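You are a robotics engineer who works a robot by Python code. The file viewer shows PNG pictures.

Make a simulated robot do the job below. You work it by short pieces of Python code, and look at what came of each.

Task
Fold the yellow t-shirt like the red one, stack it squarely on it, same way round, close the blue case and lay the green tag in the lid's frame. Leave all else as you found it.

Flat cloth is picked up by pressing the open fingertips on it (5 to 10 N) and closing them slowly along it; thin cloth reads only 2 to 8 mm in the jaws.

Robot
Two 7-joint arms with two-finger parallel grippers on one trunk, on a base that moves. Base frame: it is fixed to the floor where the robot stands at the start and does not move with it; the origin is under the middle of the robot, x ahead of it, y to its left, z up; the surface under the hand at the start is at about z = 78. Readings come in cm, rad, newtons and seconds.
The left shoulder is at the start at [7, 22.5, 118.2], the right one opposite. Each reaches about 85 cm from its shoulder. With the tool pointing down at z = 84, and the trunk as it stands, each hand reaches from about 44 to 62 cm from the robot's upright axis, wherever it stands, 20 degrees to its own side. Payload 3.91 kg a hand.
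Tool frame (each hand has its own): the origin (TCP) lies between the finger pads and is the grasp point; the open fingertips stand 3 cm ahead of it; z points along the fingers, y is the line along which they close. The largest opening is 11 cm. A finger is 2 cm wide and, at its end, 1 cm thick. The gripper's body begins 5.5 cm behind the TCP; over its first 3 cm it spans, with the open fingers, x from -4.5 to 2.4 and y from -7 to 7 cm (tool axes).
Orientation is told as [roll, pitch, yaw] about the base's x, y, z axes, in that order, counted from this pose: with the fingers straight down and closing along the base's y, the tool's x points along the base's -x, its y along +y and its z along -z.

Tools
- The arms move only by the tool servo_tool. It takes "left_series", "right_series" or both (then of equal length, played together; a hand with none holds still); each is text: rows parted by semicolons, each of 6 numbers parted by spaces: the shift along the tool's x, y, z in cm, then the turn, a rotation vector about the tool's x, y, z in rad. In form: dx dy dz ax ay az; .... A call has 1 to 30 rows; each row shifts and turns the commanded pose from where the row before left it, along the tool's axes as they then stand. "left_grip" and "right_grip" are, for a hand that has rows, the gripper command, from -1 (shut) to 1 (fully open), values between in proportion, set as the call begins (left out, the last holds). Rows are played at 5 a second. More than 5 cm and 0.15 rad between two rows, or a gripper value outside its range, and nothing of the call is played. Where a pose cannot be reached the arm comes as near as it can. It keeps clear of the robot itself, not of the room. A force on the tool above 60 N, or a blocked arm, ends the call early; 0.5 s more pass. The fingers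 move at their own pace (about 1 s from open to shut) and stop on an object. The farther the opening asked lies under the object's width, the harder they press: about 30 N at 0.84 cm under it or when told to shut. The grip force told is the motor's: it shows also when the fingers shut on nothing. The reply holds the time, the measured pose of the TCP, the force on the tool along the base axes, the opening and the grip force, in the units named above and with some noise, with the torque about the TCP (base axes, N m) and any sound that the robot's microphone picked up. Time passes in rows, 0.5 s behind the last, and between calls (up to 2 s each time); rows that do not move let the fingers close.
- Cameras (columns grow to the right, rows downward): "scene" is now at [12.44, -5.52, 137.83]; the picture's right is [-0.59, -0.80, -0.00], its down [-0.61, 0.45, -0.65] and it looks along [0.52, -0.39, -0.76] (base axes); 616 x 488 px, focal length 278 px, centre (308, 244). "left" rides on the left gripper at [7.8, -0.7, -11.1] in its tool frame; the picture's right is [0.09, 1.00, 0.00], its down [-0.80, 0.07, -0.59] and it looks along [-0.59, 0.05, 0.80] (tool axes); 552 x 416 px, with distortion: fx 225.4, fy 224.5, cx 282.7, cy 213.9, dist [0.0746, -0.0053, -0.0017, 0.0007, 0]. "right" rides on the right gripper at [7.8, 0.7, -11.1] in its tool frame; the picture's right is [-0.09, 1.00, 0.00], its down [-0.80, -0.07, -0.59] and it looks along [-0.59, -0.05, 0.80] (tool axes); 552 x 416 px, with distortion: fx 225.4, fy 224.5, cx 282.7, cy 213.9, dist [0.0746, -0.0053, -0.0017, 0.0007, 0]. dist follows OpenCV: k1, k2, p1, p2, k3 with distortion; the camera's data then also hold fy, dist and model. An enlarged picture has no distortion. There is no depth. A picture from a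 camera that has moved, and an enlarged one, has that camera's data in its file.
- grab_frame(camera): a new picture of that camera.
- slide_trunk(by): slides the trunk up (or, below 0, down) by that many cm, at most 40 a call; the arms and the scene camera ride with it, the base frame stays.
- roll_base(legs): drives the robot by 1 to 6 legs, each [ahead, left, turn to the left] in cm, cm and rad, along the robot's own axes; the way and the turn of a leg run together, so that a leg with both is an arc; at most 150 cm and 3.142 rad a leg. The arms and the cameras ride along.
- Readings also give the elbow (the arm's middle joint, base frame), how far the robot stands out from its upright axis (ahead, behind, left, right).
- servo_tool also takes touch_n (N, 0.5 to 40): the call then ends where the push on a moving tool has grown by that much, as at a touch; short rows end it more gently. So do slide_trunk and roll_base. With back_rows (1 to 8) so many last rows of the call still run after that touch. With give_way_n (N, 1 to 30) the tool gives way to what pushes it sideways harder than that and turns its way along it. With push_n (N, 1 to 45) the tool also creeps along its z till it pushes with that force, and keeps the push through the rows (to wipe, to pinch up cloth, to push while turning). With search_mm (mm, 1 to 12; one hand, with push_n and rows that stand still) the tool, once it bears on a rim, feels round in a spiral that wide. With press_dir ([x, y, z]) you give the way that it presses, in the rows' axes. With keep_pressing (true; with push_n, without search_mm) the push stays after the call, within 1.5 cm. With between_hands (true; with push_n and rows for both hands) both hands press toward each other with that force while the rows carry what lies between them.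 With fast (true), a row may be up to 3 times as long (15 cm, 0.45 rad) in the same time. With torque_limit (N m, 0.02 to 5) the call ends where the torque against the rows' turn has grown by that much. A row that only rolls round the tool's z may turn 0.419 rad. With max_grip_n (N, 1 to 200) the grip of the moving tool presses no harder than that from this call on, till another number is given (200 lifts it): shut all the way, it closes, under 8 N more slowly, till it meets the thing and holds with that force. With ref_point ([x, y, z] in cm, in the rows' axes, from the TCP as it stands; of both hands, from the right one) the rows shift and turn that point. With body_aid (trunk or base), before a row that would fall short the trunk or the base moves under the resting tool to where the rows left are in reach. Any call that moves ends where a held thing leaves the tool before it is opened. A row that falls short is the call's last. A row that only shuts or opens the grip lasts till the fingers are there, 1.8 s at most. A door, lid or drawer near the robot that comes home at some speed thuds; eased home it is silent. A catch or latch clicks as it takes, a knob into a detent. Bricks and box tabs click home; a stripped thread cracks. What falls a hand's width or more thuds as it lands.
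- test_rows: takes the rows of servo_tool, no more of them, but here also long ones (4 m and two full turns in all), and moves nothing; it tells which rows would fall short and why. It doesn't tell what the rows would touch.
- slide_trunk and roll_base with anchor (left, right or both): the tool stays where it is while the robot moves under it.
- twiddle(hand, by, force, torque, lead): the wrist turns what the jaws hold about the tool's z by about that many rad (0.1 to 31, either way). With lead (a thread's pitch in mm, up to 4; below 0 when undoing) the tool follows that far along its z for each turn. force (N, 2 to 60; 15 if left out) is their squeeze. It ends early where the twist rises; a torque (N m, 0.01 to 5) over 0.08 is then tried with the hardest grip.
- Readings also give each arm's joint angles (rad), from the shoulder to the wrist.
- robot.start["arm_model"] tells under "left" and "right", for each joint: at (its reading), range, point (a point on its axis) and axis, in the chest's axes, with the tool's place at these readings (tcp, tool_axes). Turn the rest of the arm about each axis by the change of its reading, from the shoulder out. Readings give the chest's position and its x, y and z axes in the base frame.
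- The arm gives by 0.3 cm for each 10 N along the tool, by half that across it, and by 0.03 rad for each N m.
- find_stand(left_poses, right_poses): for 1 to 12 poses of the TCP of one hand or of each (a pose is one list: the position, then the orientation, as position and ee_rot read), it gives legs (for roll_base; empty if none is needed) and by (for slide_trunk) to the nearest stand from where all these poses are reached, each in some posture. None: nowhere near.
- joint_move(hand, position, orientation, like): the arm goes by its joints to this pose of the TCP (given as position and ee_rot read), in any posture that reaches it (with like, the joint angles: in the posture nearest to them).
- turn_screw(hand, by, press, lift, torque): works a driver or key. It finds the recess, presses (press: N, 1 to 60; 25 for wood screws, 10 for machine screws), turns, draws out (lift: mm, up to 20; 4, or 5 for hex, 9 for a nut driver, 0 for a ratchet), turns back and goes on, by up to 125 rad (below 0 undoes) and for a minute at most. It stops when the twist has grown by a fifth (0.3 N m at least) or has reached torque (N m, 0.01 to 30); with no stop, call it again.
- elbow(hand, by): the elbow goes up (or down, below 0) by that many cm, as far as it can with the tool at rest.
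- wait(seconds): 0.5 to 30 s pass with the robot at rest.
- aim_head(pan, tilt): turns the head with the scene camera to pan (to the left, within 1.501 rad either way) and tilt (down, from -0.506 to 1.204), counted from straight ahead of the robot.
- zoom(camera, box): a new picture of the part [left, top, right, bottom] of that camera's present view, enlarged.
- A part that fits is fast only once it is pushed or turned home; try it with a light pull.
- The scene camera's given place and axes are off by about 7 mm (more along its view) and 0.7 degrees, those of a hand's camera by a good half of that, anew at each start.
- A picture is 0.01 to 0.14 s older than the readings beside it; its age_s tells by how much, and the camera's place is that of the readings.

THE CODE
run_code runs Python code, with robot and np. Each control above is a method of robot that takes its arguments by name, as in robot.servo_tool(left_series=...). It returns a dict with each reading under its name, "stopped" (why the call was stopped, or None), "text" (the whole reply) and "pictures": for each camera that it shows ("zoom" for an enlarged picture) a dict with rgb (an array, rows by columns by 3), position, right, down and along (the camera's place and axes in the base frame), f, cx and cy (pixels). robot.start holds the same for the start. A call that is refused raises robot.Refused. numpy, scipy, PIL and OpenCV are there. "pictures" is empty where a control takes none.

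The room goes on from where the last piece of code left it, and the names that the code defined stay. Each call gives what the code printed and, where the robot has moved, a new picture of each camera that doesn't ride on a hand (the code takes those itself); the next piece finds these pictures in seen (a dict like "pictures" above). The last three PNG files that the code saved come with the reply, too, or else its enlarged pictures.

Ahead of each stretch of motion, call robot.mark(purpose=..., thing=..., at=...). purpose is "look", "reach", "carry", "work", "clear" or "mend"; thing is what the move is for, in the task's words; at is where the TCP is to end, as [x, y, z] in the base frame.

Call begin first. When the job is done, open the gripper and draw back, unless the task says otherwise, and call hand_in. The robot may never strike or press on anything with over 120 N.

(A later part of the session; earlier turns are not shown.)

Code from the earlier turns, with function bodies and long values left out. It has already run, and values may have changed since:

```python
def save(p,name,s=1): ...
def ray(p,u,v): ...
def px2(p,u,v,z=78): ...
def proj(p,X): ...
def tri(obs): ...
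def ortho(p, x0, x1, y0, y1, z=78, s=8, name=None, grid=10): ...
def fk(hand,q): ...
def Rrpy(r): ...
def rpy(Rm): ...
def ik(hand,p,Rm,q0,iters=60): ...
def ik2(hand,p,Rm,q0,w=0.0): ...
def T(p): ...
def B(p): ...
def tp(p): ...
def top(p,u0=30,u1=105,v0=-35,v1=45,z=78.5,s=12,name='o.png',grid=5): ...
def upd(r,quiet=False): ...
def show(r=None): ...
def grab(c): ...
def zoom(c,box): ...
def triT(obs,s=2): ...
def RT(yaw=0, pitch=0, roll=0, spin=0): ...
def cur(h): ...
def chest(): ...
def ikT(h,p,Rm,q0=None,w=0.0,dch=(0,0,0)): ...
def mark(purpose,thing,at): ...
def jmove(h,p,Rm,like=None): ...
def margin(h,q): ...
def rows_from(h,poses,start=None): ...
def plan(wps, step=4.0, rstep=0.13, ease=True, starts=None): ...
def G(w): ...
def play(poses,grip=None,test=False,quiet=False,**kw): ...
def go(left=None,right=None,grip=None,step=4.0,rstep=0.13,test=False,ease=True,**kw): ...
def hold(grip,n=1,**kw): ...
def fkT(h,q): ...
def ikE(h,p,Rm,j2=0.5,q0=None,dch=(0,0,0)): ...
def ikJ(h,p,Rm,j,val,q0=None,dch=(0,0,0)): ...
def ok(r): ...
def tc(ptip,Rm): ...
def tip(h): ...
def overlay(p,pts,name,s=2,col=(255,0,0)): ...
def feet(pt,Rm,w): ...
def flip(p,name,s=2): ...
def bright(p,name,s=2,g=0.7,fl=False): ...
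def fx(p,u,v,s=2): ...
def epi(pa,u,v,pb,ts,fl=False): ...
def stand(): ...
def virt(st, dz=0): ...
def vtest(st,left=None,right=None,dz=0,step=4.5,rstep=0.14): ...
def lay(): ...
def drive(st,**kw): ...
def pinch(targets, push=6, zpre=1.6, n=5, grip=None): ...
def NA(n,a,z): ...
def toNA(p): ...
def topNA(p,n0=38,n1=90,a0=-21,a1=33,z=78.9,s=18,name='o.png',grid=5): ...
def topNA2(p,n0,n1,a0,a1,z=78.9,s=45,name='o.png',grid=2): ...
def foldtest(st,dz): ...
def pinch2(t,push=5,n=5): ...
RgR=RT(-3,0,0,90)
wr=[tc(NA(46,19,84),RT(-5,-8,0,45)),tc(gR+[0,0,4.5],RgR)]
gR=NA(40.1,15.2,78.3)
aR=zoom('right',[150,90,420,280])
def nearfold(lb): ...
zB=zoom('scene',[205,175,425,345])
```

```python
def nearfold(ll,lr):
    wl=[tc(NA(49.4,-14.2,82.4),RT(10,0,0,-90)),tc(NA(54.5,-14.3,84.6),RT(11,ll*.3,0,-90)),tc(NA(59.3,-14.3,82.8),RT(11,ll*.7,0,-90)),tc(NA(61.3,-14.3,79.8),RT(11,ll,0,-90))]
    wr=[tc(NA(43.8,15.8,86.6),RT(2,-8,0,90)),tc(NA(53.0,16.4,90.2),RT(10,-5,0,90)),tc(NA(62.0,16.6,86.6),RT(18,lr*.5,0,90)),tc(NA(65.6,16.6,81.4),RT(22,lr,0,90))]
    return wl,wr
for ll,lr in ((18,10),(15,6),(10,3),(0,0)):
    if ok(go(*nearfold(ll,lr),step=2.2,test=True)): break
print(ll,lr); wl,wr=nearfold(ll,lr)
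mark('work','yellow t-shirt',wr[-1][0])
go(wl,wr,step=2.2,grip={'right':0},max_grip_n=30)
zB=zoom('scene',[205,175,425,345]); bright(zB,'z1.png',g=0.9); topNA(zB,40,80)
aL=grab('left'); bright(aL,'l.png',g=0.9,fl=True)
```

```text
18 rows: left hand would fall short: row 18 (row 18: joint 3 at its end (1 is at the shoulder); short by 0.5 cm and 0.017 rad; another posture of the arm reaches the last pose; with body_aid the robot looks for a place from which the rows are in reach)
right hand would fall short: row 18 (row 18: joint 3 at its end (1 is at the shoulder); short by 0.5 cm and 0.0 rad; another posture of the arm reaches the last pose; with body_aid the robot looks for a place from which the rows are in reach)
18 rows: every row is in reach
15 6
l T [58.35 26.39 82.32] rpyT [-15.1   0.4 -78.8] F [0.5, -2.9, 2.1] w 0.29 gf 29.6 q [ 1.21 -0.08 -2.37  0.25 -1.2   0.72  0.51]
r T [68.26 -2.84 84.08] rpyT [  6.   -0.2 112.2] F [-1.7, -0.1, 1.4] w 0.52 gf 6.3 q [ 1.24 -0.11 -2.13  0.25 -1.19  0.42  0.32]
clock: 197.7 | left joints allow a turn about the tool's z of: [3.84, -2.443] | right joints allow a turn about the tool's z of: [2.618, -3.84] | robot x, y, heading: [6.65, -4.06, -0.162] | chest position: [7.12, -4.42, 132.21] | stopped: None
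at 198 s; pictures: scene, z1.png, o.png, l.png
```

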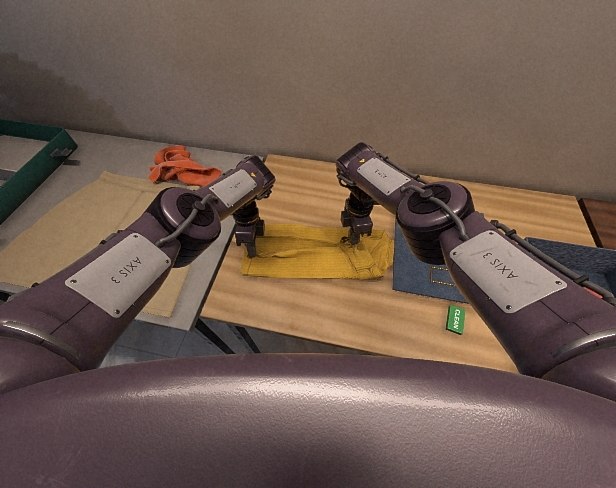

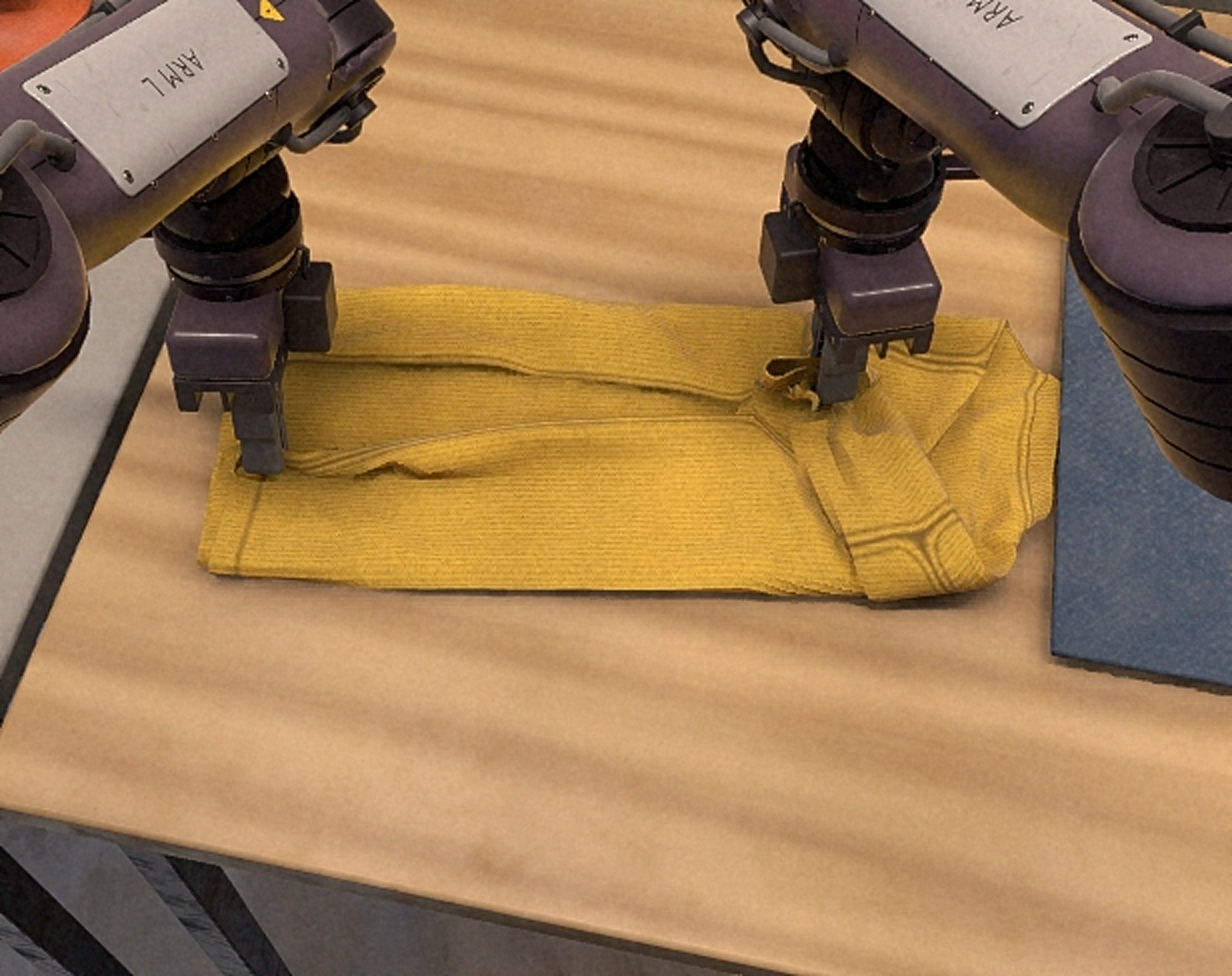

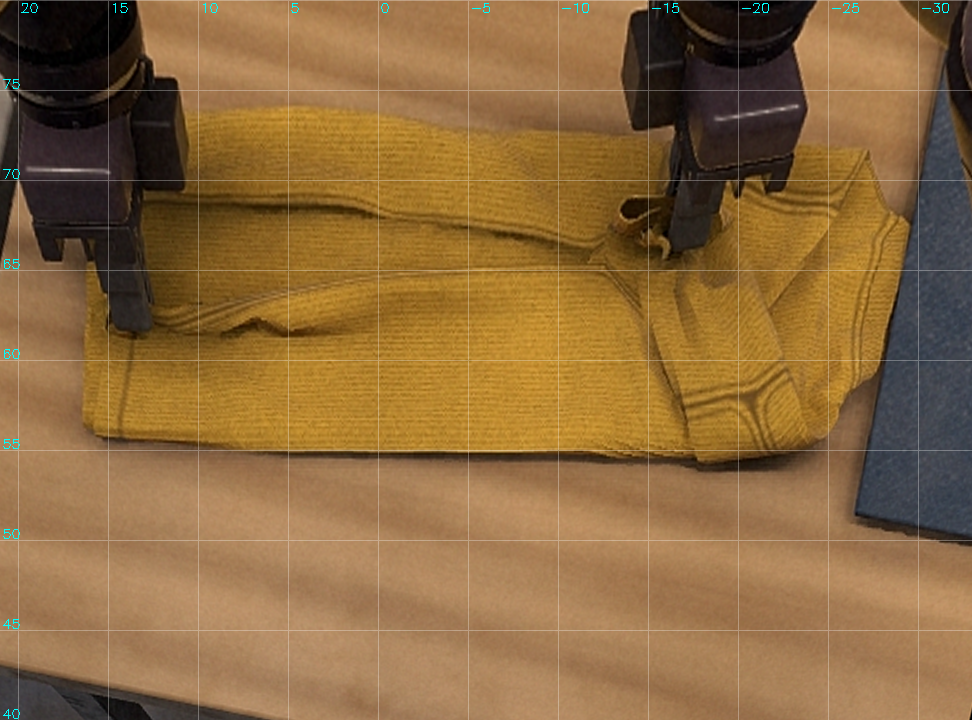

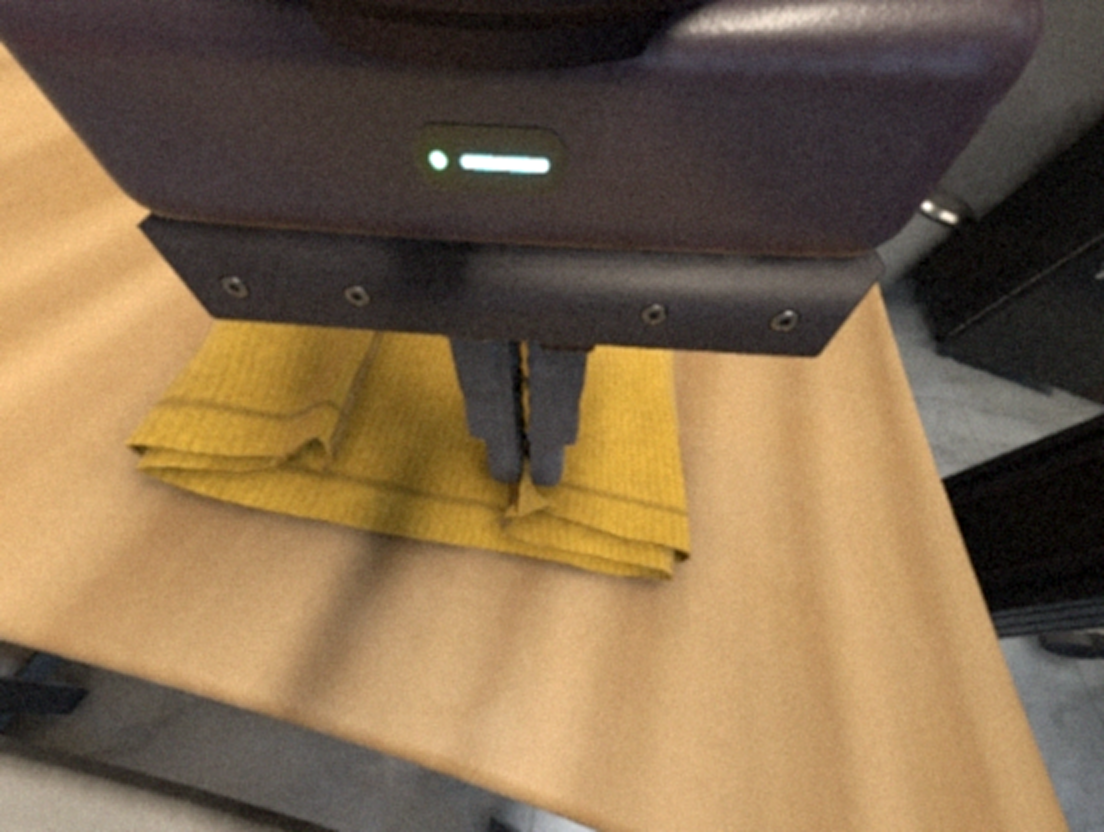

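```python
wl=[tc(NA(59.4,-14.3,81.6),RT(11,11,0,-90)),tc(NA(59.9,-14.3,79.7),RT(11,14,0,-90))]
wr=[tc(NA(60.5,17.6,85.5),RT(18,3,0,90)),tc(NA(62.6,17.6,81.0),RT(20,8,0,90))]
if ok(go(wl,wr,step=2,test=True)):
    mark('work','yellow t-shirt',wr[-1][0])
    go(wl,wr,step=2)
    zB=zoom('scene',[205,175,425,345]); bright(zB,'z1.png',g=0.9); topNA(zB,40,80)
    aR=grab('right'); bright(aR,'r.png',g=0.9,fl=True)
```

```text
9 rows: every row is in reach
l T [56.18 26.12 82.79] rpyT [-14.1  -0.2 -79.1] F [0.4, -1.4, 1.2] w 0.29 gf 30.3 q [ 1.26  0.18 -1.95  0.66 -1.27  0.26  0.52]
r T [64.9  -4.82 84.14] rpyT [  7.7   0.2 109.9] F [0.2, 0.9, 0.9] w 0.49 gf 6.0 q [ 1.25  0.18 -1.8   0.71 -1.26  0.05  0.42]
clock: 200.8 | left joints allow a turn about the tool's z of: [4.014, -2.793] | right joints allow a turn about the tool's z of: [2.967, -3.84] | robot x, y, heading: [6.65, -4.06, -0.162] | chest position: [7.09, -4.38, 132.23] | stopped: None
at 201 s; pictures: scene, z1.png, o.png, r.png
```

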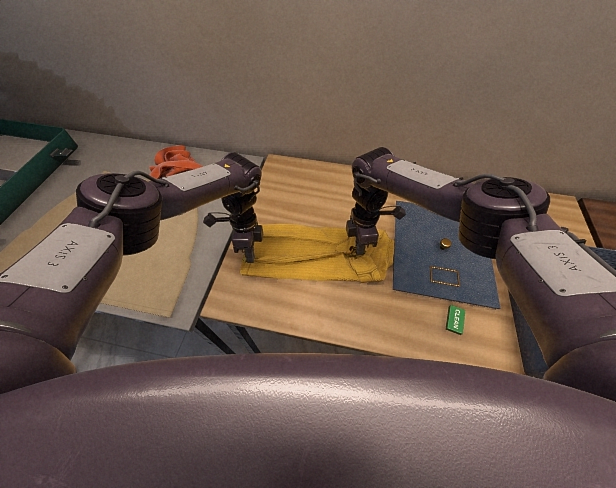

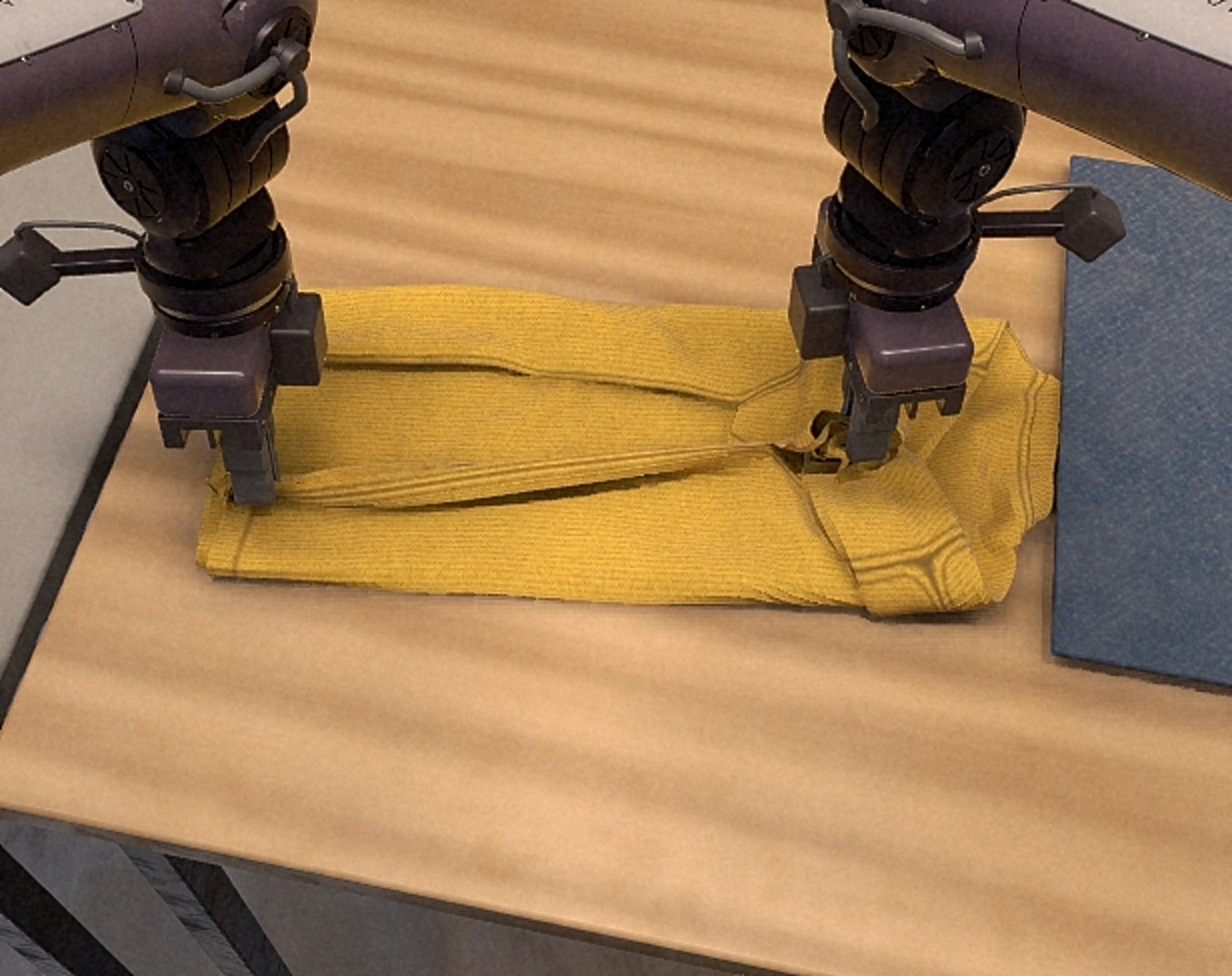

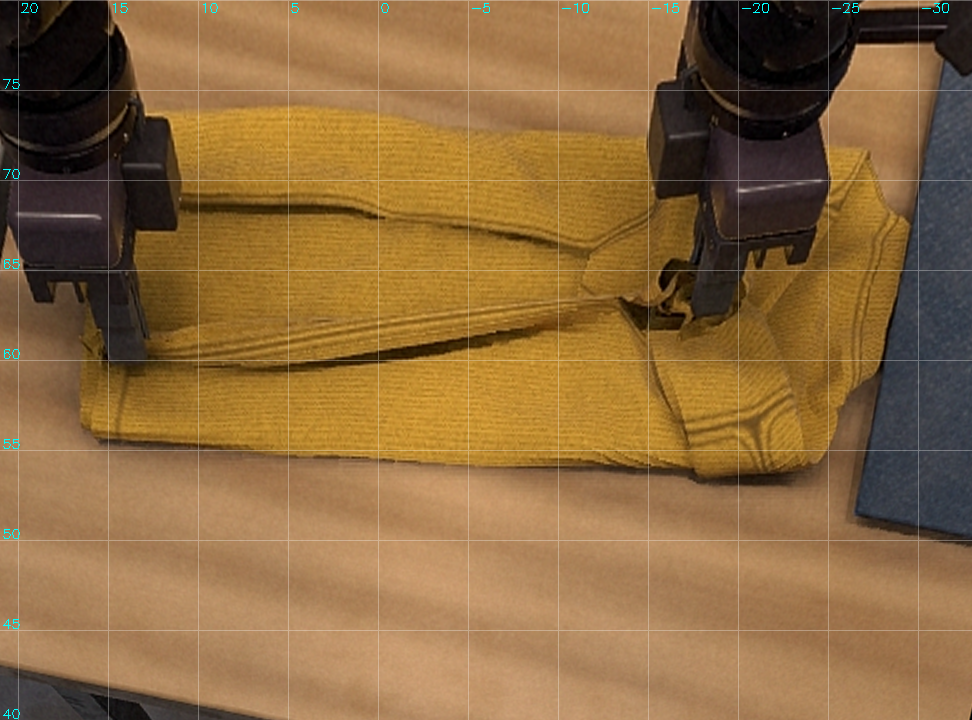

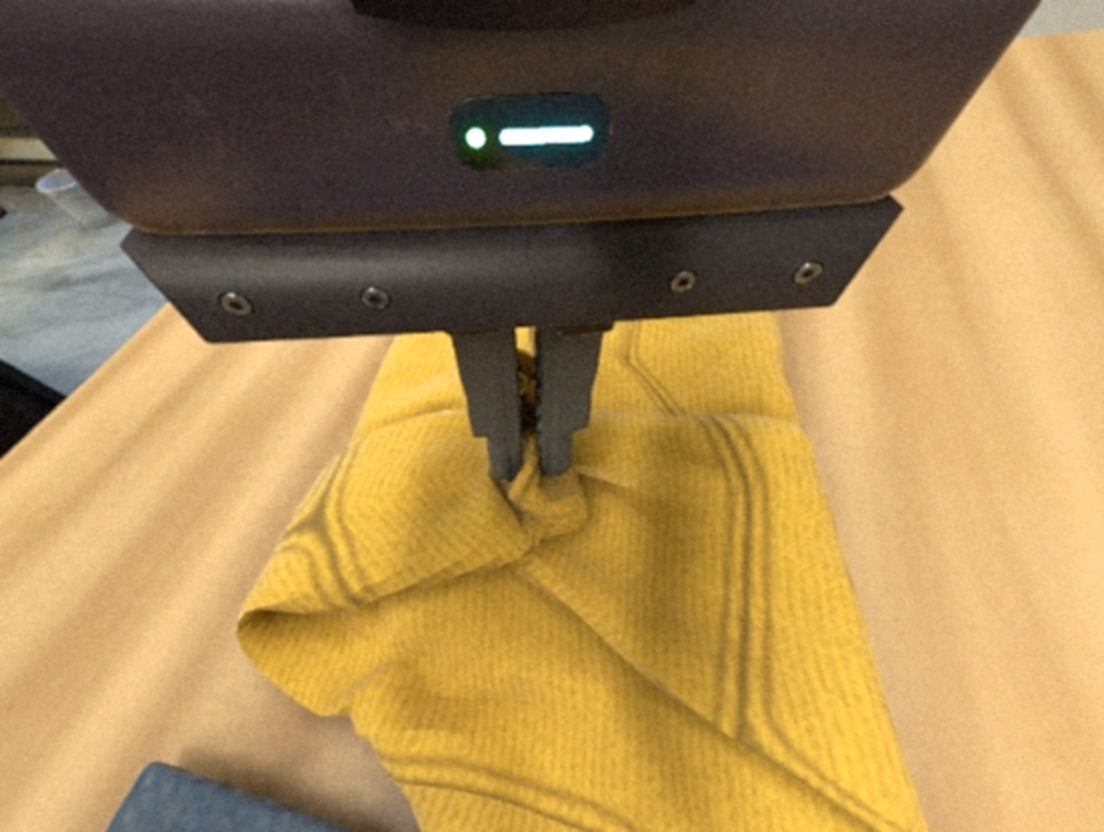

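```python
wl=[tc(NA(63.6,-14.3,79.9),RT(11,6,0,-90)),tc(NA(64.6,-14.6,83),RT(11,0,0,-90)),tc(NA(61,-16,88),RT(11,-15,0,-75))]
wr=[tc(NA(65.8,17.3,81.4),RT(18,2,0,90)),tc(NA(67.0,17.6,84.5),RT(16,-4,0,90)),tc(NA(64,22,89),RT(11,-20,0,75))]
if ok(go(wl,wr,step=2.2,test=True)):
    mark('clear','yellow t-shirt',wr[-1][0])
    hold({'left':1.8,'right':2.2},1)
    go(wl,wr,step=2.2)
    zB=zoom('scene',[215,190,415,320]); bright(zB,'z1.png',g=0.9); topNA(zB,45,80)
    aL=grab('left'); bright(aL,'l.png',g=0.9,fl=True)
```

```text
8 rows: every row is in reach
l T [56.17 26.1  82.75] rpyT [-14.1  -0.2 -79.1] F [0.4, -0.7, 1.2] w 1.77 gf 0.1 q [ 1.26  0.18 -1.95  0.66 -1.27  0.26  0.52]
r T [64.89 -4.87 84.11] rpyT [  7.7   0.2 109.9] F [0.2, 0.3, 0.8] w 2.21 gf 0.1 q [ 1.25  0.18 -1.8   0.71 -1.27  0.06  0.42]
clock: 201.5 | left joints allow a turn about the tool's z of: [4.014, -2.793] | right joints allow a turn about the tool's z of: [2.967, -3.84] | robot x, y, heading: [6.65, -4.06, -0.162] | chest position: [7.11, -4.4, 132.23] | stopped: None
l T [55.74 27.63 90.98] rpyT [ 14.5  -3.7 -64.7] F [-1.6, -1.2, -0.5] w 1.77 gf 0.1 q [ 1.36  0.73 -1.79  1.6  -1.03 -0.36  1.06]
r T [66.06 -9.05 91.84] rpyT [-19.   -5.4  86.9] F [-1.8, 1.1, -0.8] w 2.21 gf 0.1 q [ 1.28  0.73 -1.66  1.57 -1.02 -0.45  0.99]
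clock: 204.7 | left joints allow a turn about the tool's z of: [4.363, -2.094] | right joints allow a turn about the tool's z of: [5.236, -4.363] | robot x, y, heading: [6.65, -4.06, -0.162] | chest position: [7.03, -4.39, 132.18] | stopped: None
at 205 s; pictures: scene, z1.png, o.png, l.png
```

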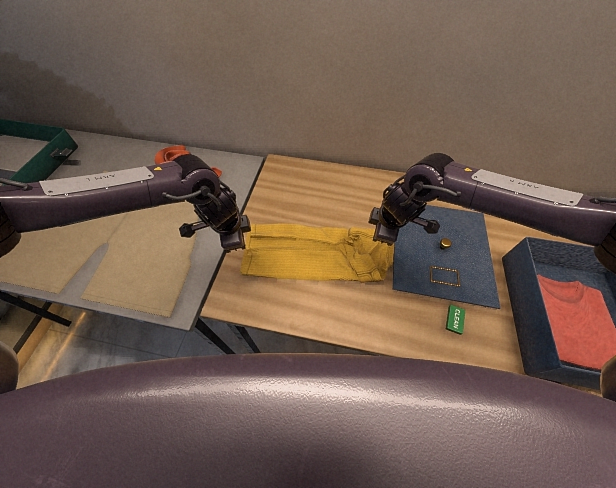

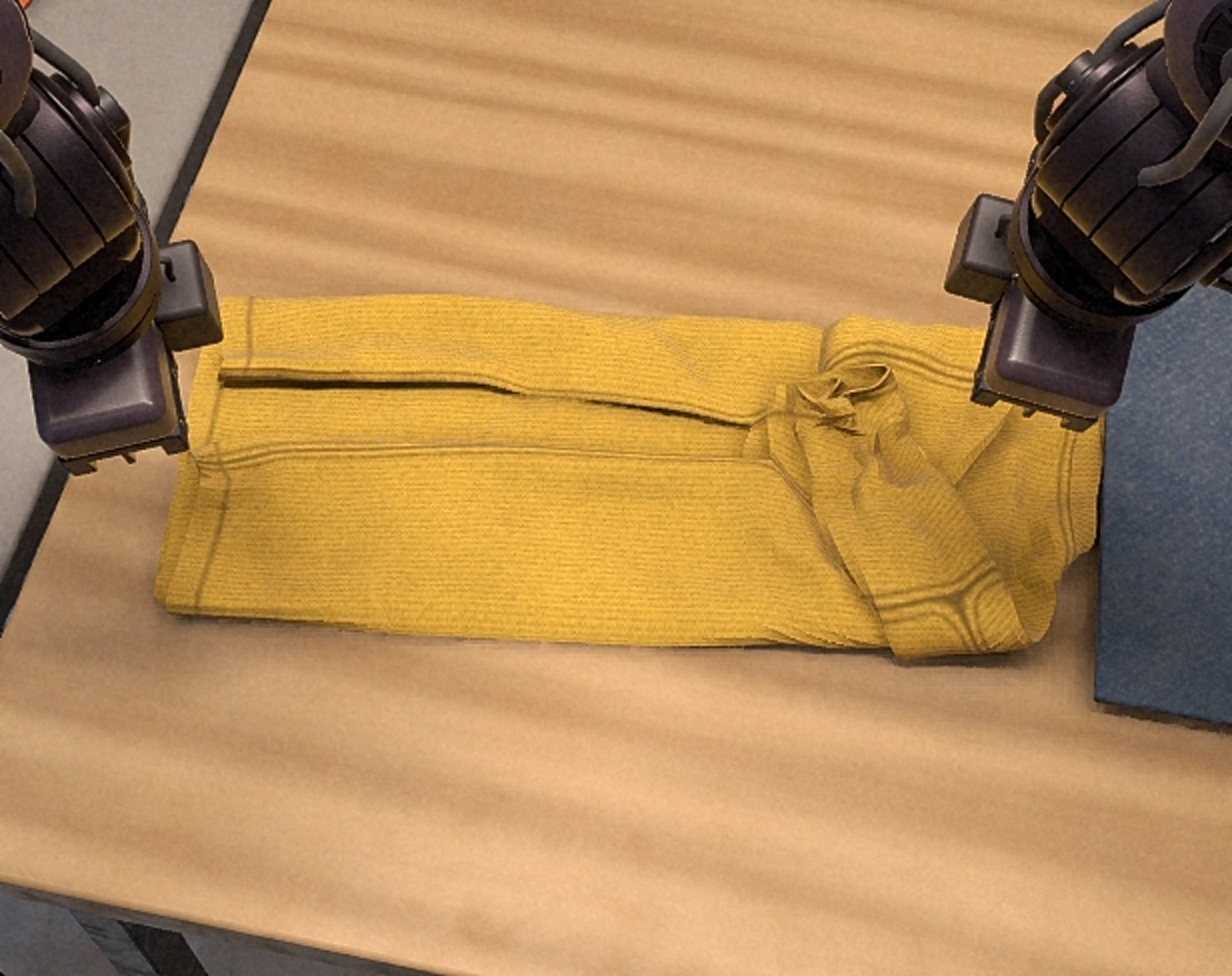

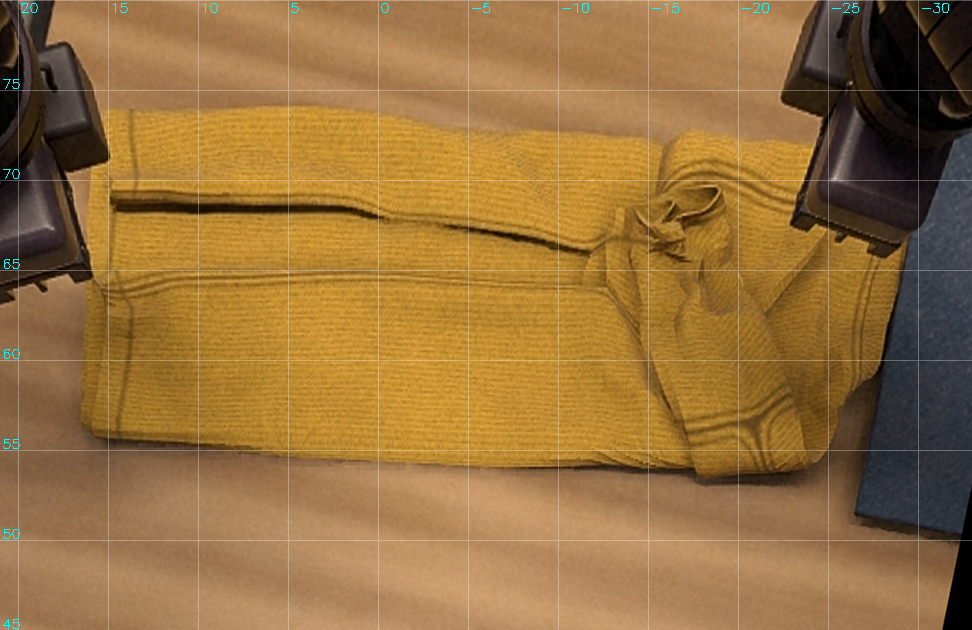

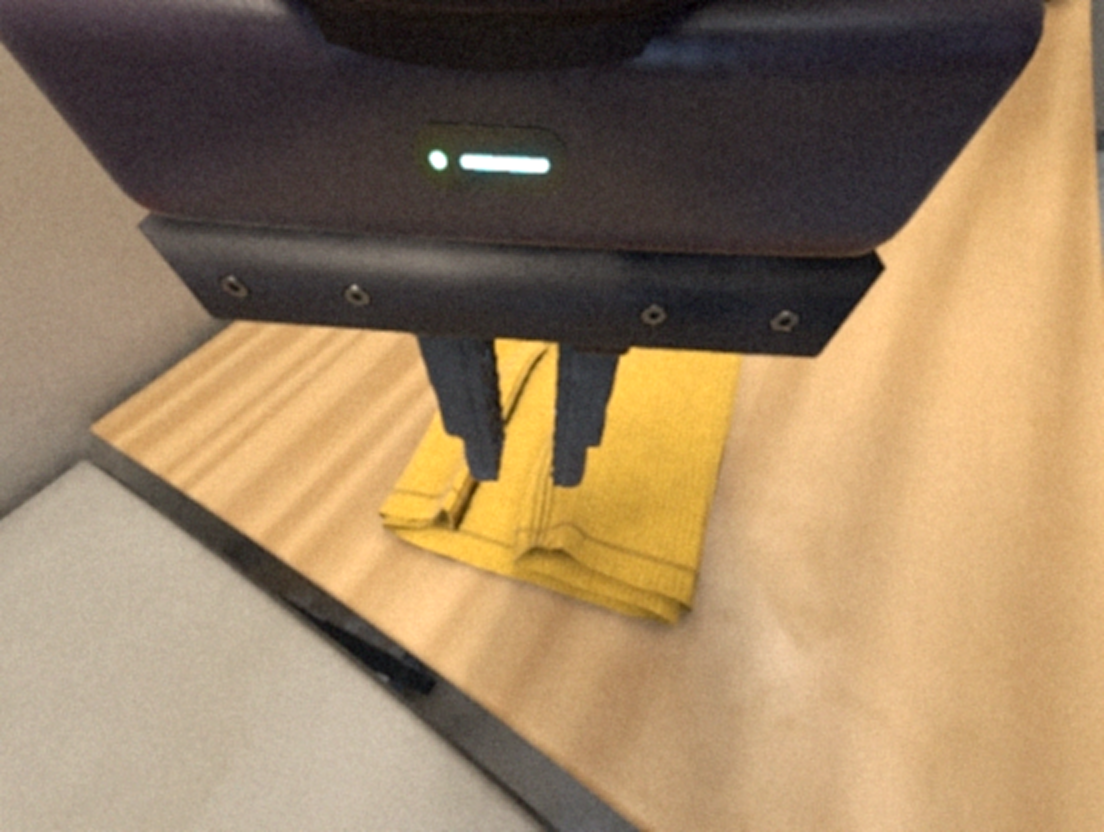

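```python
def pairL(a,z,n=57.7,p=-28,roll=0,yaw=8.5): return tc(NA(n,a,z),RT(yaw,p,roll,0))
def pairR(a,z,n=71.8,p=-8,roll=0,yaw=8.5): return tc(NA(n,a,z),RT(yaw,p,roll,180))
def short(r): return r['text'].replace('; with body_aid the robot looks for a place from which the rows are in reach','')[:230].replace('\n',' / ')
def vt(st,wl,wr,dz=0,pre=None):
    f=virt(st,dz); w={'left':[f(a) for a in wl],'right':[f(a) for a in wr]}
    starts={h:cur(h) for h in w}
    # long rows are allowed in the test: one row per waypoint
    r=robot.test_rows(**{h+'_series':rows_from(h,w[h]) for h in w}); return r
for phi in (0,15,28):
  for dist in (47,52):
    for y0 in (8,0):
        c=NA(64.7,-14,0); h=np.radians(11.5+phi); fw=np.array([np.cos(h),np.sin(h),0]); lf=np.array([-np.sin(h),np.cos(h),0])
        s=c-dist*fw-y0*lf; st=[round(s[0],1),round(s[1],1),11.5+phi]
        As=[-14,-14,-10,-6,-2,2,6,10]; Zs=[86,78.4,88,91,91,91,91,91]
        wl=[tc(NA(58,-16,88),RT(10,-22,0,-35))]+[pairL(a,z_) for a,z_ in zip(As,Zs)]; wr=[tc(NA(72,4,90),RT(10,-14,0,130))]+[pairR(a,z_) for a,z_ in zip(As,Zs)]
        print(phi,dist,y0,st,round(np.hypot(s[0]-41,s[1]-30)),short(vt(st,wl,wr)))
```

```text
0 47 8 [np.float64(16.1), np.float64(9.4), 11.5] 32 left hand would fall short: row 7, 8, 9 (row 7: the arm would meet the other arm; short by 1.9 cm and 0.0 rad; another posture of the arm reaches the last pose) / right hand would fall short: row 5, 6, 7 (row 5: the arm would meet t
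0 47 0 [np.float64(14.6), np.float64(17.2), 11.5] 29 left hand would fall short: row 8, 9 (row 8: the arm would meet the robot's body; short by 3.5 cm and 0.0 rad; no clear posture reaches the last pose from here; it does with the base -7.1 cm ahead and -7.1 to the left; it does wit
0 52 8 [np.float64(11.2), np.float64(8.4), 11.5] 37 left hand would fall short: row 9 (row 9: the arm would meet the other arm; short by 2.7 cm and 0.0 rad; another posture of the arm reaches the last pose) / right hand would fall short: row 3, 4, 9 (row 3: the arm would meet the rob
0 52 0 [np.float64(9.7), np.float64(16.3), 11.5] 34 left hand would fall short: row 8, 9 (row 8: the arm would meet the robot's body; short by 0.6 cm and 0.0 rad; no clear posture reaches the last pose from here; it does with the base 0.0 cm ahead and -10.0 to the left; it does wit
15 47 8 [np.float64(22.1), np.float64(-1.5), 26.5] 37 left hand would fall short: row 8, 9 (row 8: the arm would meet the other arm; short by 0.9 cm and 0.0 rad; another posture of the arm reaches the last pose) / right hand would fall short: row 5, 6, 7, 8 (row 5: the arm would meet t
15 47 0 [np.float64(18.5), np.float64(5.6), 26.5] 33 every row is in reach
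15 52 8 [np.float64(17.6), np.float64(-3.7), 26.5] 41 right hand would fall short: row 3, 6 (row 3: the arm would meet the robot's body; short by 3.8 cm and 0.0 rad; another posture of the arm reaches the last pose)
15 52 0 [np.float64(14.1), np.float64(3.4), 26.5] 38 every row is in reach
28 47 8 [np.float64(29.4), np.float64(-9.5), 39.5] 41 every row is in reach
28 47 0 [np.float64(24.3), np.float64(-3.3), 39.5] 37 every row is in reach
28 52 8 [np.float64(25.6), np.float64(-12.6), 39.5] 45 right hand would fall short: row 3, 5, 6, 7, 8, 9 (row 3: the arm would meet the robot's body; short by 1.7 cm and 0.0 rad; another posture of the arm reaches the last pose)
28 52 0 [np.float64(20.5), np.float64(-6.5), 39.5] 42 every row is in reach
at 205 s; pictures: scene
```

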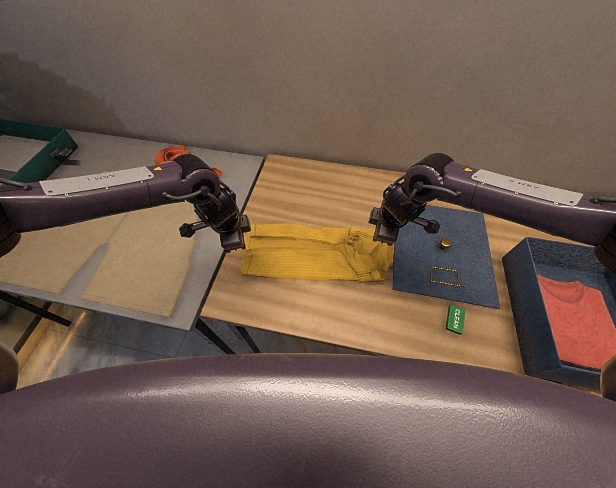

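```python
As=[-14,-14,-11,-6,-1,4,9,14,19,21.5,22]; Zs=[85,78.4,87,91,93,93.5,93,91,86,82.5,81]
for hd_ in (20,26.5,33,40):
  for st in ([12,0],[12,4],[15,0],[15,-4],[18,-4],[18,0],[18,-8],[15,4]):
    st=st+[hd_]
    wl=[tc(NA(58,-16,88),RT(10,-22,0,-35))]+[pairL(a,z_,n=57.7-(a+14)*.05) for a,z_ in zip(As,Zs)]; wr=[tc(NA(72,4,90),RT(10,-14,0,130))]+[pairR(a,z_,n=71.8-(a+14)*.05) for a,z_ in zip(As,Zs)]
    t=vt(st,wl,wr)['text']
    import re
    print(st,[(m[0][0],m[1],m[2][:28]) for m in re.findall(r'(left|right) hand would fall short: row ([\d, ]+) \(row \d+: ([^;]*)',t)])
```

```text
[12, 0, 20] [('l', '8, 9, 10, 11, 12', 'the arm would meet the other'), ('r', '2, 3, 4, 8', 'the arm would meet the robot')]
[12, 4, 20] [('l', '7, 8, 9, 10, 11, 12', 'the arm would meet the other'), ('r', '3', 'the arm would meet the robot')]
[15, 0, 20] [('l', '8, 9, 10, 11, 12', 'the arm would meet the other'), ('r', '2, 3, 6, 7, 8', 'the arm would meet the robot')]
[15, -4, 20] [('l', '8, 9, 10', 'the arm would meet the other'), ('r', '2, 3, 4, 7, 8', 'the arm would meet the robot')]
[18, -4, 20] [('r', '2, 3, 4', 'the arm would meet the robot')]
[18, 0, 20] [('l', '8, 9, 10, 11, 12', 'the arm would meet the other'), ('r', '2, 3, 6, 7, 8', 'the arm would meet the robot')]
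[18, -8, 20] [('r', '2, 3, 4, 5', 'the arm would meet the robot')]
[15, 4, 20] [('l', '7, 8, 9, 10, 11, 12', 'the arm would meet the other'), ('r', '6, 7', 'the arm would meet the robot')]
[12, 0, 26.5] [('l', '10, 11, 12', 'the arm would meet the robot'), ('r', '3', 'the arm would meet the robot')]
[12, 4, 26.5] [('l', '9, 10, 11, 12', 'the arm would meet the robot')]
[15, 0, 26.5] [('l', '8, 9, 10, 11, 12', 'the arm would meet the other'), ('r', '6', 'the arm would meet the robot')]
[15, -4, 26.5] [('l', '8, 9, 10, 11, 12', 'the arm would meet the other'), ('r', '3, 6', 'the arm would meet the robot')]
[18, -4, 26.5] [('l', '8, 9, 10, 11, 12', 'the arm would meet the other'), ('r', '3, 6, 7, 8', 'the arm would meet the robot')]
[18, 0, 26.5] [('l', '8, 9, 10, 11, 12', 'the arm would meet the other'), ('r', '5, 8', 'the arm would meet the robot')]
[18, -8, 26.5] [('l', '9', 'the arm would meet the other'), ('r', '2, 3, 4, 6, 7, 8', 'the arm would meet the robot')]
[15, 4, 26.5] [('l', '9, 10, 11, 12', 'the arm would meet the robot')]
[12, 0, 33] [('l', '9, 10, 11, 12', 'the arm would meet the robot')]
[12, 4, 33] [('l', '8, 9, 10, 11, 12', 'the arm would meet the robot')]
[15, 0, 33] [('l', '9, 10, 11, 12', 'the arm would meet the robot')]
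[15, -4, 33] [('l', '10, 11, 12', 'the arm would meet the robot')]
[18, -4, 33] [('l', '8, 9, 10, 11, 12', 'the arm would meet the other'), ('r', '8', 'the arm would meet the other')]
[18, 0, 33] [('l', '9, 10, 11, 12', 'the arm would meet the robot')]
[18, -8, 33] [('l', '10, 11, 12', 'the arm would meet the other'), ('r', '3, 6', 'the arm would meet the robot')]
[15, 4, 33] [('l', '8, 9, 10, 11, 12', 'the arm would meet the robot')]
[12, 0, 40] [('l', '8, 9, 10, 11, 12', 'the arm would meet the robot')]
[12, 4, 40] [('l', '7, 8, 9, 10, 11, 12', 'the arm would meet the robot')]
[15, 0, 40] [('l', '8, 9, 10, 11, 12', 'the arm would meet the robot')]
[15, -4, 40] [('l', '9, 10, 11, 12', 'the arm would meet the robot')]
[18, -4, 40] [('l', '9, 10, 11, 12', 'the arm would meet the robot')]
[18, 0, 40] [('l', '8, 9, 10, 11, 12', 'the arm would meet the robot')]
[18, -8, 40] [('l', '9', 'the arm would meet the other'), ('r', '6', 'the arm would meet the robot')]
[15, 4, 40] [('l', '7, 8, 9, 10, 11, 12', 'the arm would meet the robot')]
at 205 s; pictures: scene
```

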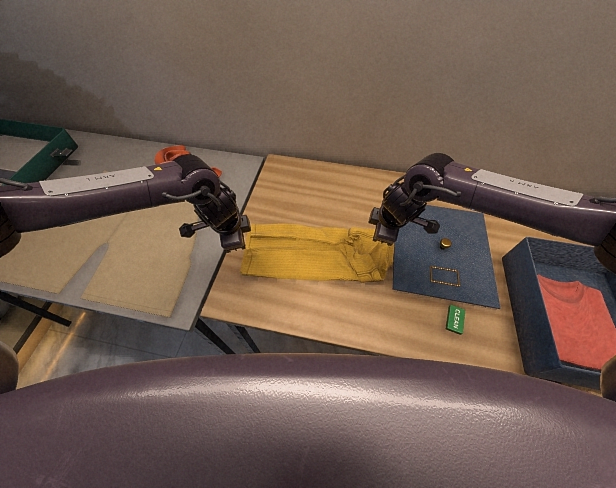

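```python
mark('reach','yellow t-shirt',NA(71.8,-13,86))
drive([14,-0.5,33])
wl=[tc(NA(57,-22,87),RT(18,-22,0,-35)),pairL(-13.7,82.5)]; wr=[tc(NA(72,-6,87),RT(18,-14,0,128)),pairR(-13.0,82.5)]
r=go(wl,wr,test=True)
if ok(r):
    go(wl,wr,grip={'left':3.6,'right':3.6})
    gL,RgL=NA(57.7,-13.7,78.3),RT(8.5,-28); gR,RgR=NA(71.8,-13.0,78.3),RT(8.5,-8,0,180)
    aR=zoom('right',[150,40,420,250]); overlay(aR,feet(gR+[0,0,0.5],RgR,3.6),'z2.png')
    aL=zoom('left',[150,40,420,250]); overlay(aL,feet(gL+[0,0,0.5],RgL,3.6),'z1.png')
```

```text
l T [48.61 43.49 91.11] rpyT [ 14.6  -3.8 -44. ] F [-1.2, -2.5, -1.3] w 1.77 gf 0.1 q [ 1.36  0.73 -1.79  1.61 -1.03 -0.36  1.06]
r T [71.22 12.8  91.94] rpyT [-19.1  -5.4 107.6] F [-1.0, 0.9, 0.5] w 2.21 gf 0.0 q [ 1.28  0.74 -1.66  1.57 -1.02 -0.45  1.  ]
clock: 206.3 | robot x, y, heading: [12.46, -5.62, 0.201] | chest position: [13.17, -5.81, 132.19] | stopped: None
stand [13.65 -0.76 32.62]
13 rows: every row is in reach
l T [52.56 24.87 85.07] rpyT [ -0.2 -27.9   8.7] F [0.0, -1.9, 1.0] w 3.59 gf 0.2 q [ 0.99  0.49 -1.68  1.66 -0.67 -0.78  1.91]
r T [67.48 27.23 85.35] rpyT [  -0.1    7.8 -171.5] F [-1.4, 1.0, 0.1] w 3.59 gf 0.1 q [ 1.32 -0.05 -2.    0.66 -1.06  0.03 -0.34]
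clock: 210.0 | left joints allow a turn about the tool's z of: [5.585, -3.316] | right joints allow a turn about the tool's z of: [5.585, -2.967] | robot x, y, heading: [12.47, -5.61, 0.201] | chest position: [13.32, -5.65, 132.28] | stopped: None
at 210 s; pictures: scene, z2.png, z1.png
```

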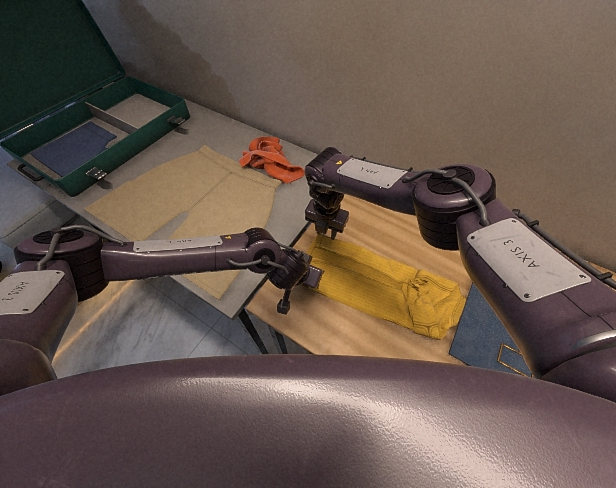

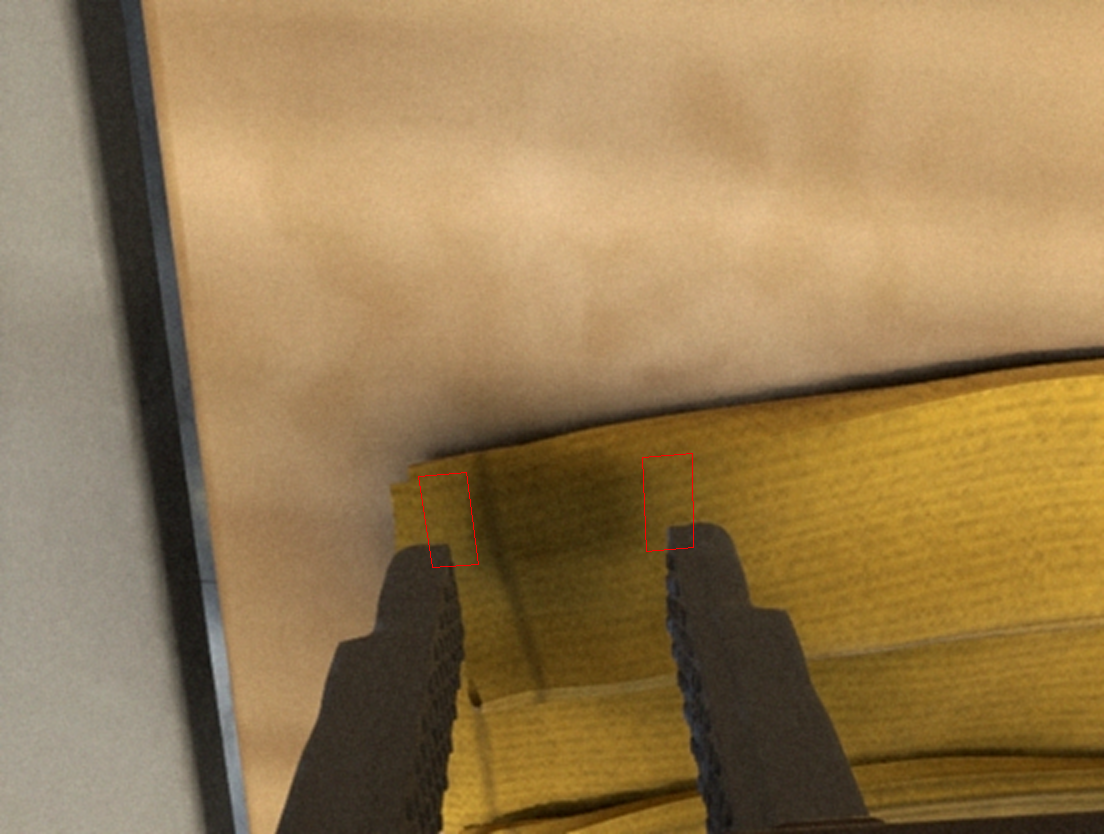

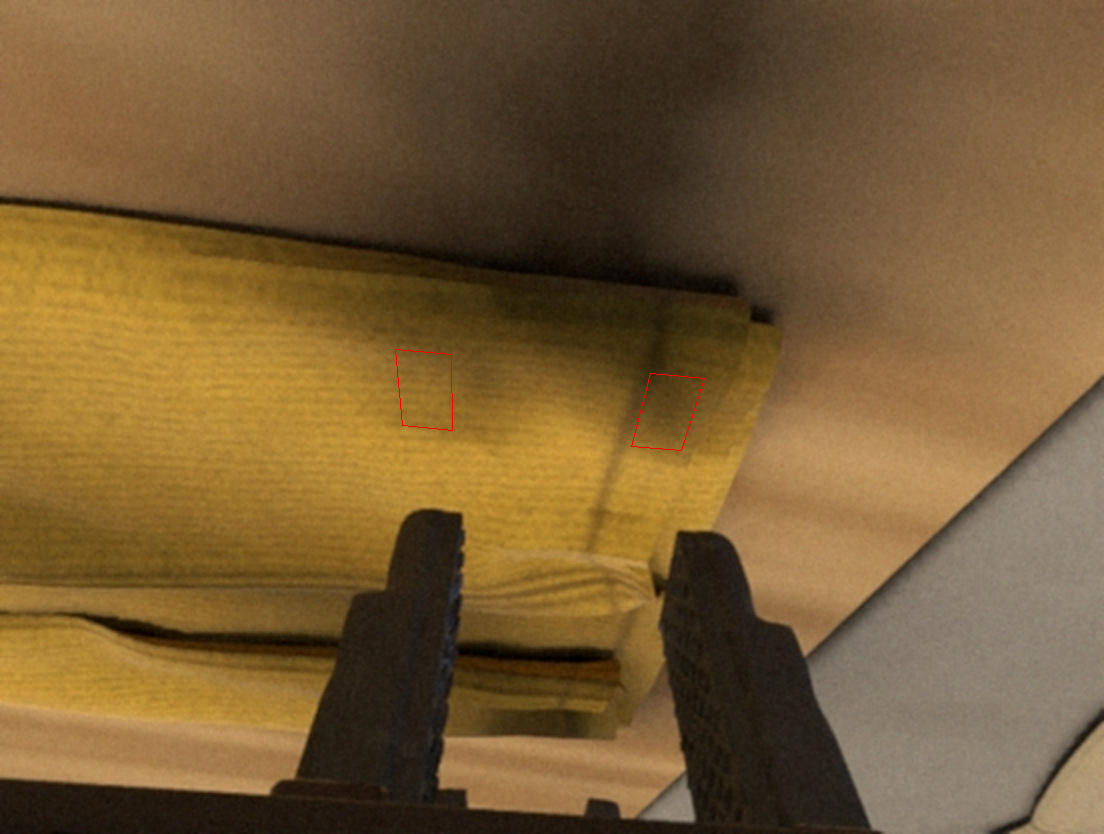

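```python
import inspect
print(stand(), chest())
for h in ['left','right']: print(h, toNA(tip(h)), tip(h))
pl=grab('left'); pr=grab('right'); ps=grab('scene')
save(pl,'l.png'); save(pr,'r.png'); save(ps,'s.png')
```

```text
[13.65 -0.74 32.62] (array([ 14.46,  -0.48, 132.28]), array([[ 0.84, -0.54,  0.  ],
       [ 0.54,  0.84,  0.  ],
       [-0.  , -0.  ,  1.  ]]))
left [ 57.87 -13.81  82.42] [53.95 25.07 82.42]
right [ 71.96 -13.21  82.38] [67.88 27.3  82.38]
at 210 s; pictures: l.png, r.png, s.png
```

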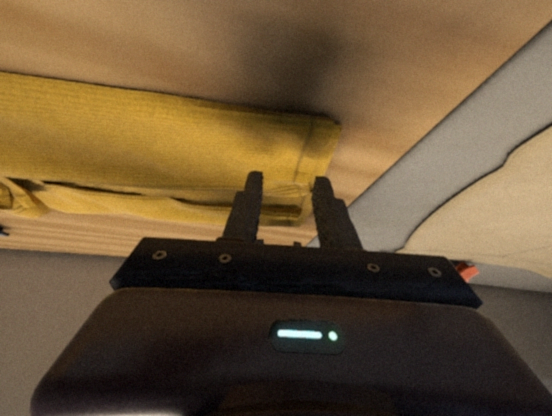

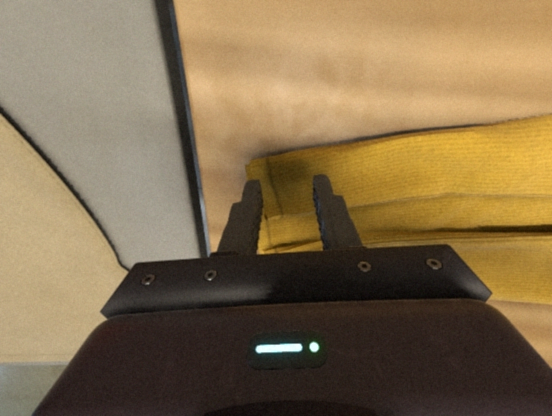

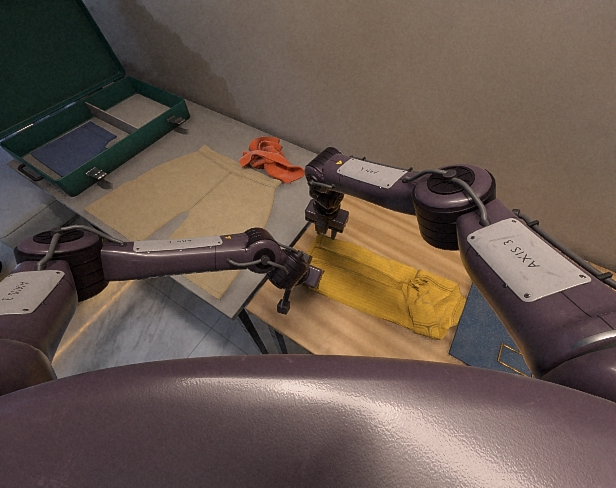

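```python
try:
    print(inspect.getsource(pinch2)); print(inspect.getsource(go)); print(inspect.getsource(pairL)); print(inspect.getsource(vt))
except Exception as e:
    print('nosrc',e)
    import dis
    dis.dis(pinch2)
print(gL,gR, toNA(gL), toNA(gR))
```

```text
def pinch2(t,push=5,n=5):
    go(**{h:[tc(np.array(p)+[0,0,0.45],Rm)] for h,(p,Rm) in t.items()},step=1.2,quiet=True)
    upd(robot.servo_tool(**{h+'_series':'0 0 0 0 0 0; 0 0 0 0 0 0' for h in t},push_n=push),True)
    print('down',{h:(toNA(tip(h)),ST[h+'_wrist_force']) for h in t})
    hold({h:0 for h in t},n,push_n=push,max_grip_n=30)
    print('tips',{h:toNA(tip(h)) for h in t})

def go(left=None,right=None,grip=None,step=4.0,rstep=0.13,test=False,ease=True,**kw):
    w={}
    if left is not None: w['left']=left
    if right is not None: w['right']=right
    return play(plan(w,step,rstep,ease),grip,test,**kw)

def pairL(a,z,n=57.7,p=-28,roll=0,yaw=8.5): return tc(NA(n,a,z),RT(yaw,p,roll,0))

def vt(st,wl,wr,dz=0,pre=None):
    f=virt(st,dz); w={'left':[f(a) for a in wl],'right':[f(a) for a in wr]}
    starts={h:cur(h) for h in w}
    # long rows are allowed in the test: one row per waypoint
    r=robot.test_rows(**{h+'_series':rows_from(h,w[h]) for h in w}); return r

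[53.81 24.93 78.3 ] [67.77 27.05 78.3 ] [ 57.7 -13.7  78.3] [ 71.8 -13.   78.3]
at 210 s; pictures: none, as the robot has not moved
```

```python
gL=NA(57.7,-14.3,78.3); gR=NA(71.4,-13.4,78.3)
overlay(pl,feet(gL+[0,0,0.4],RgL,3.6),'ol.png'); overlay(pr,feet(gR+[0,0,0.4],RgR,3.6),'or.png')
```

```text
at 210 s; pictures: ol.png, or.png
```

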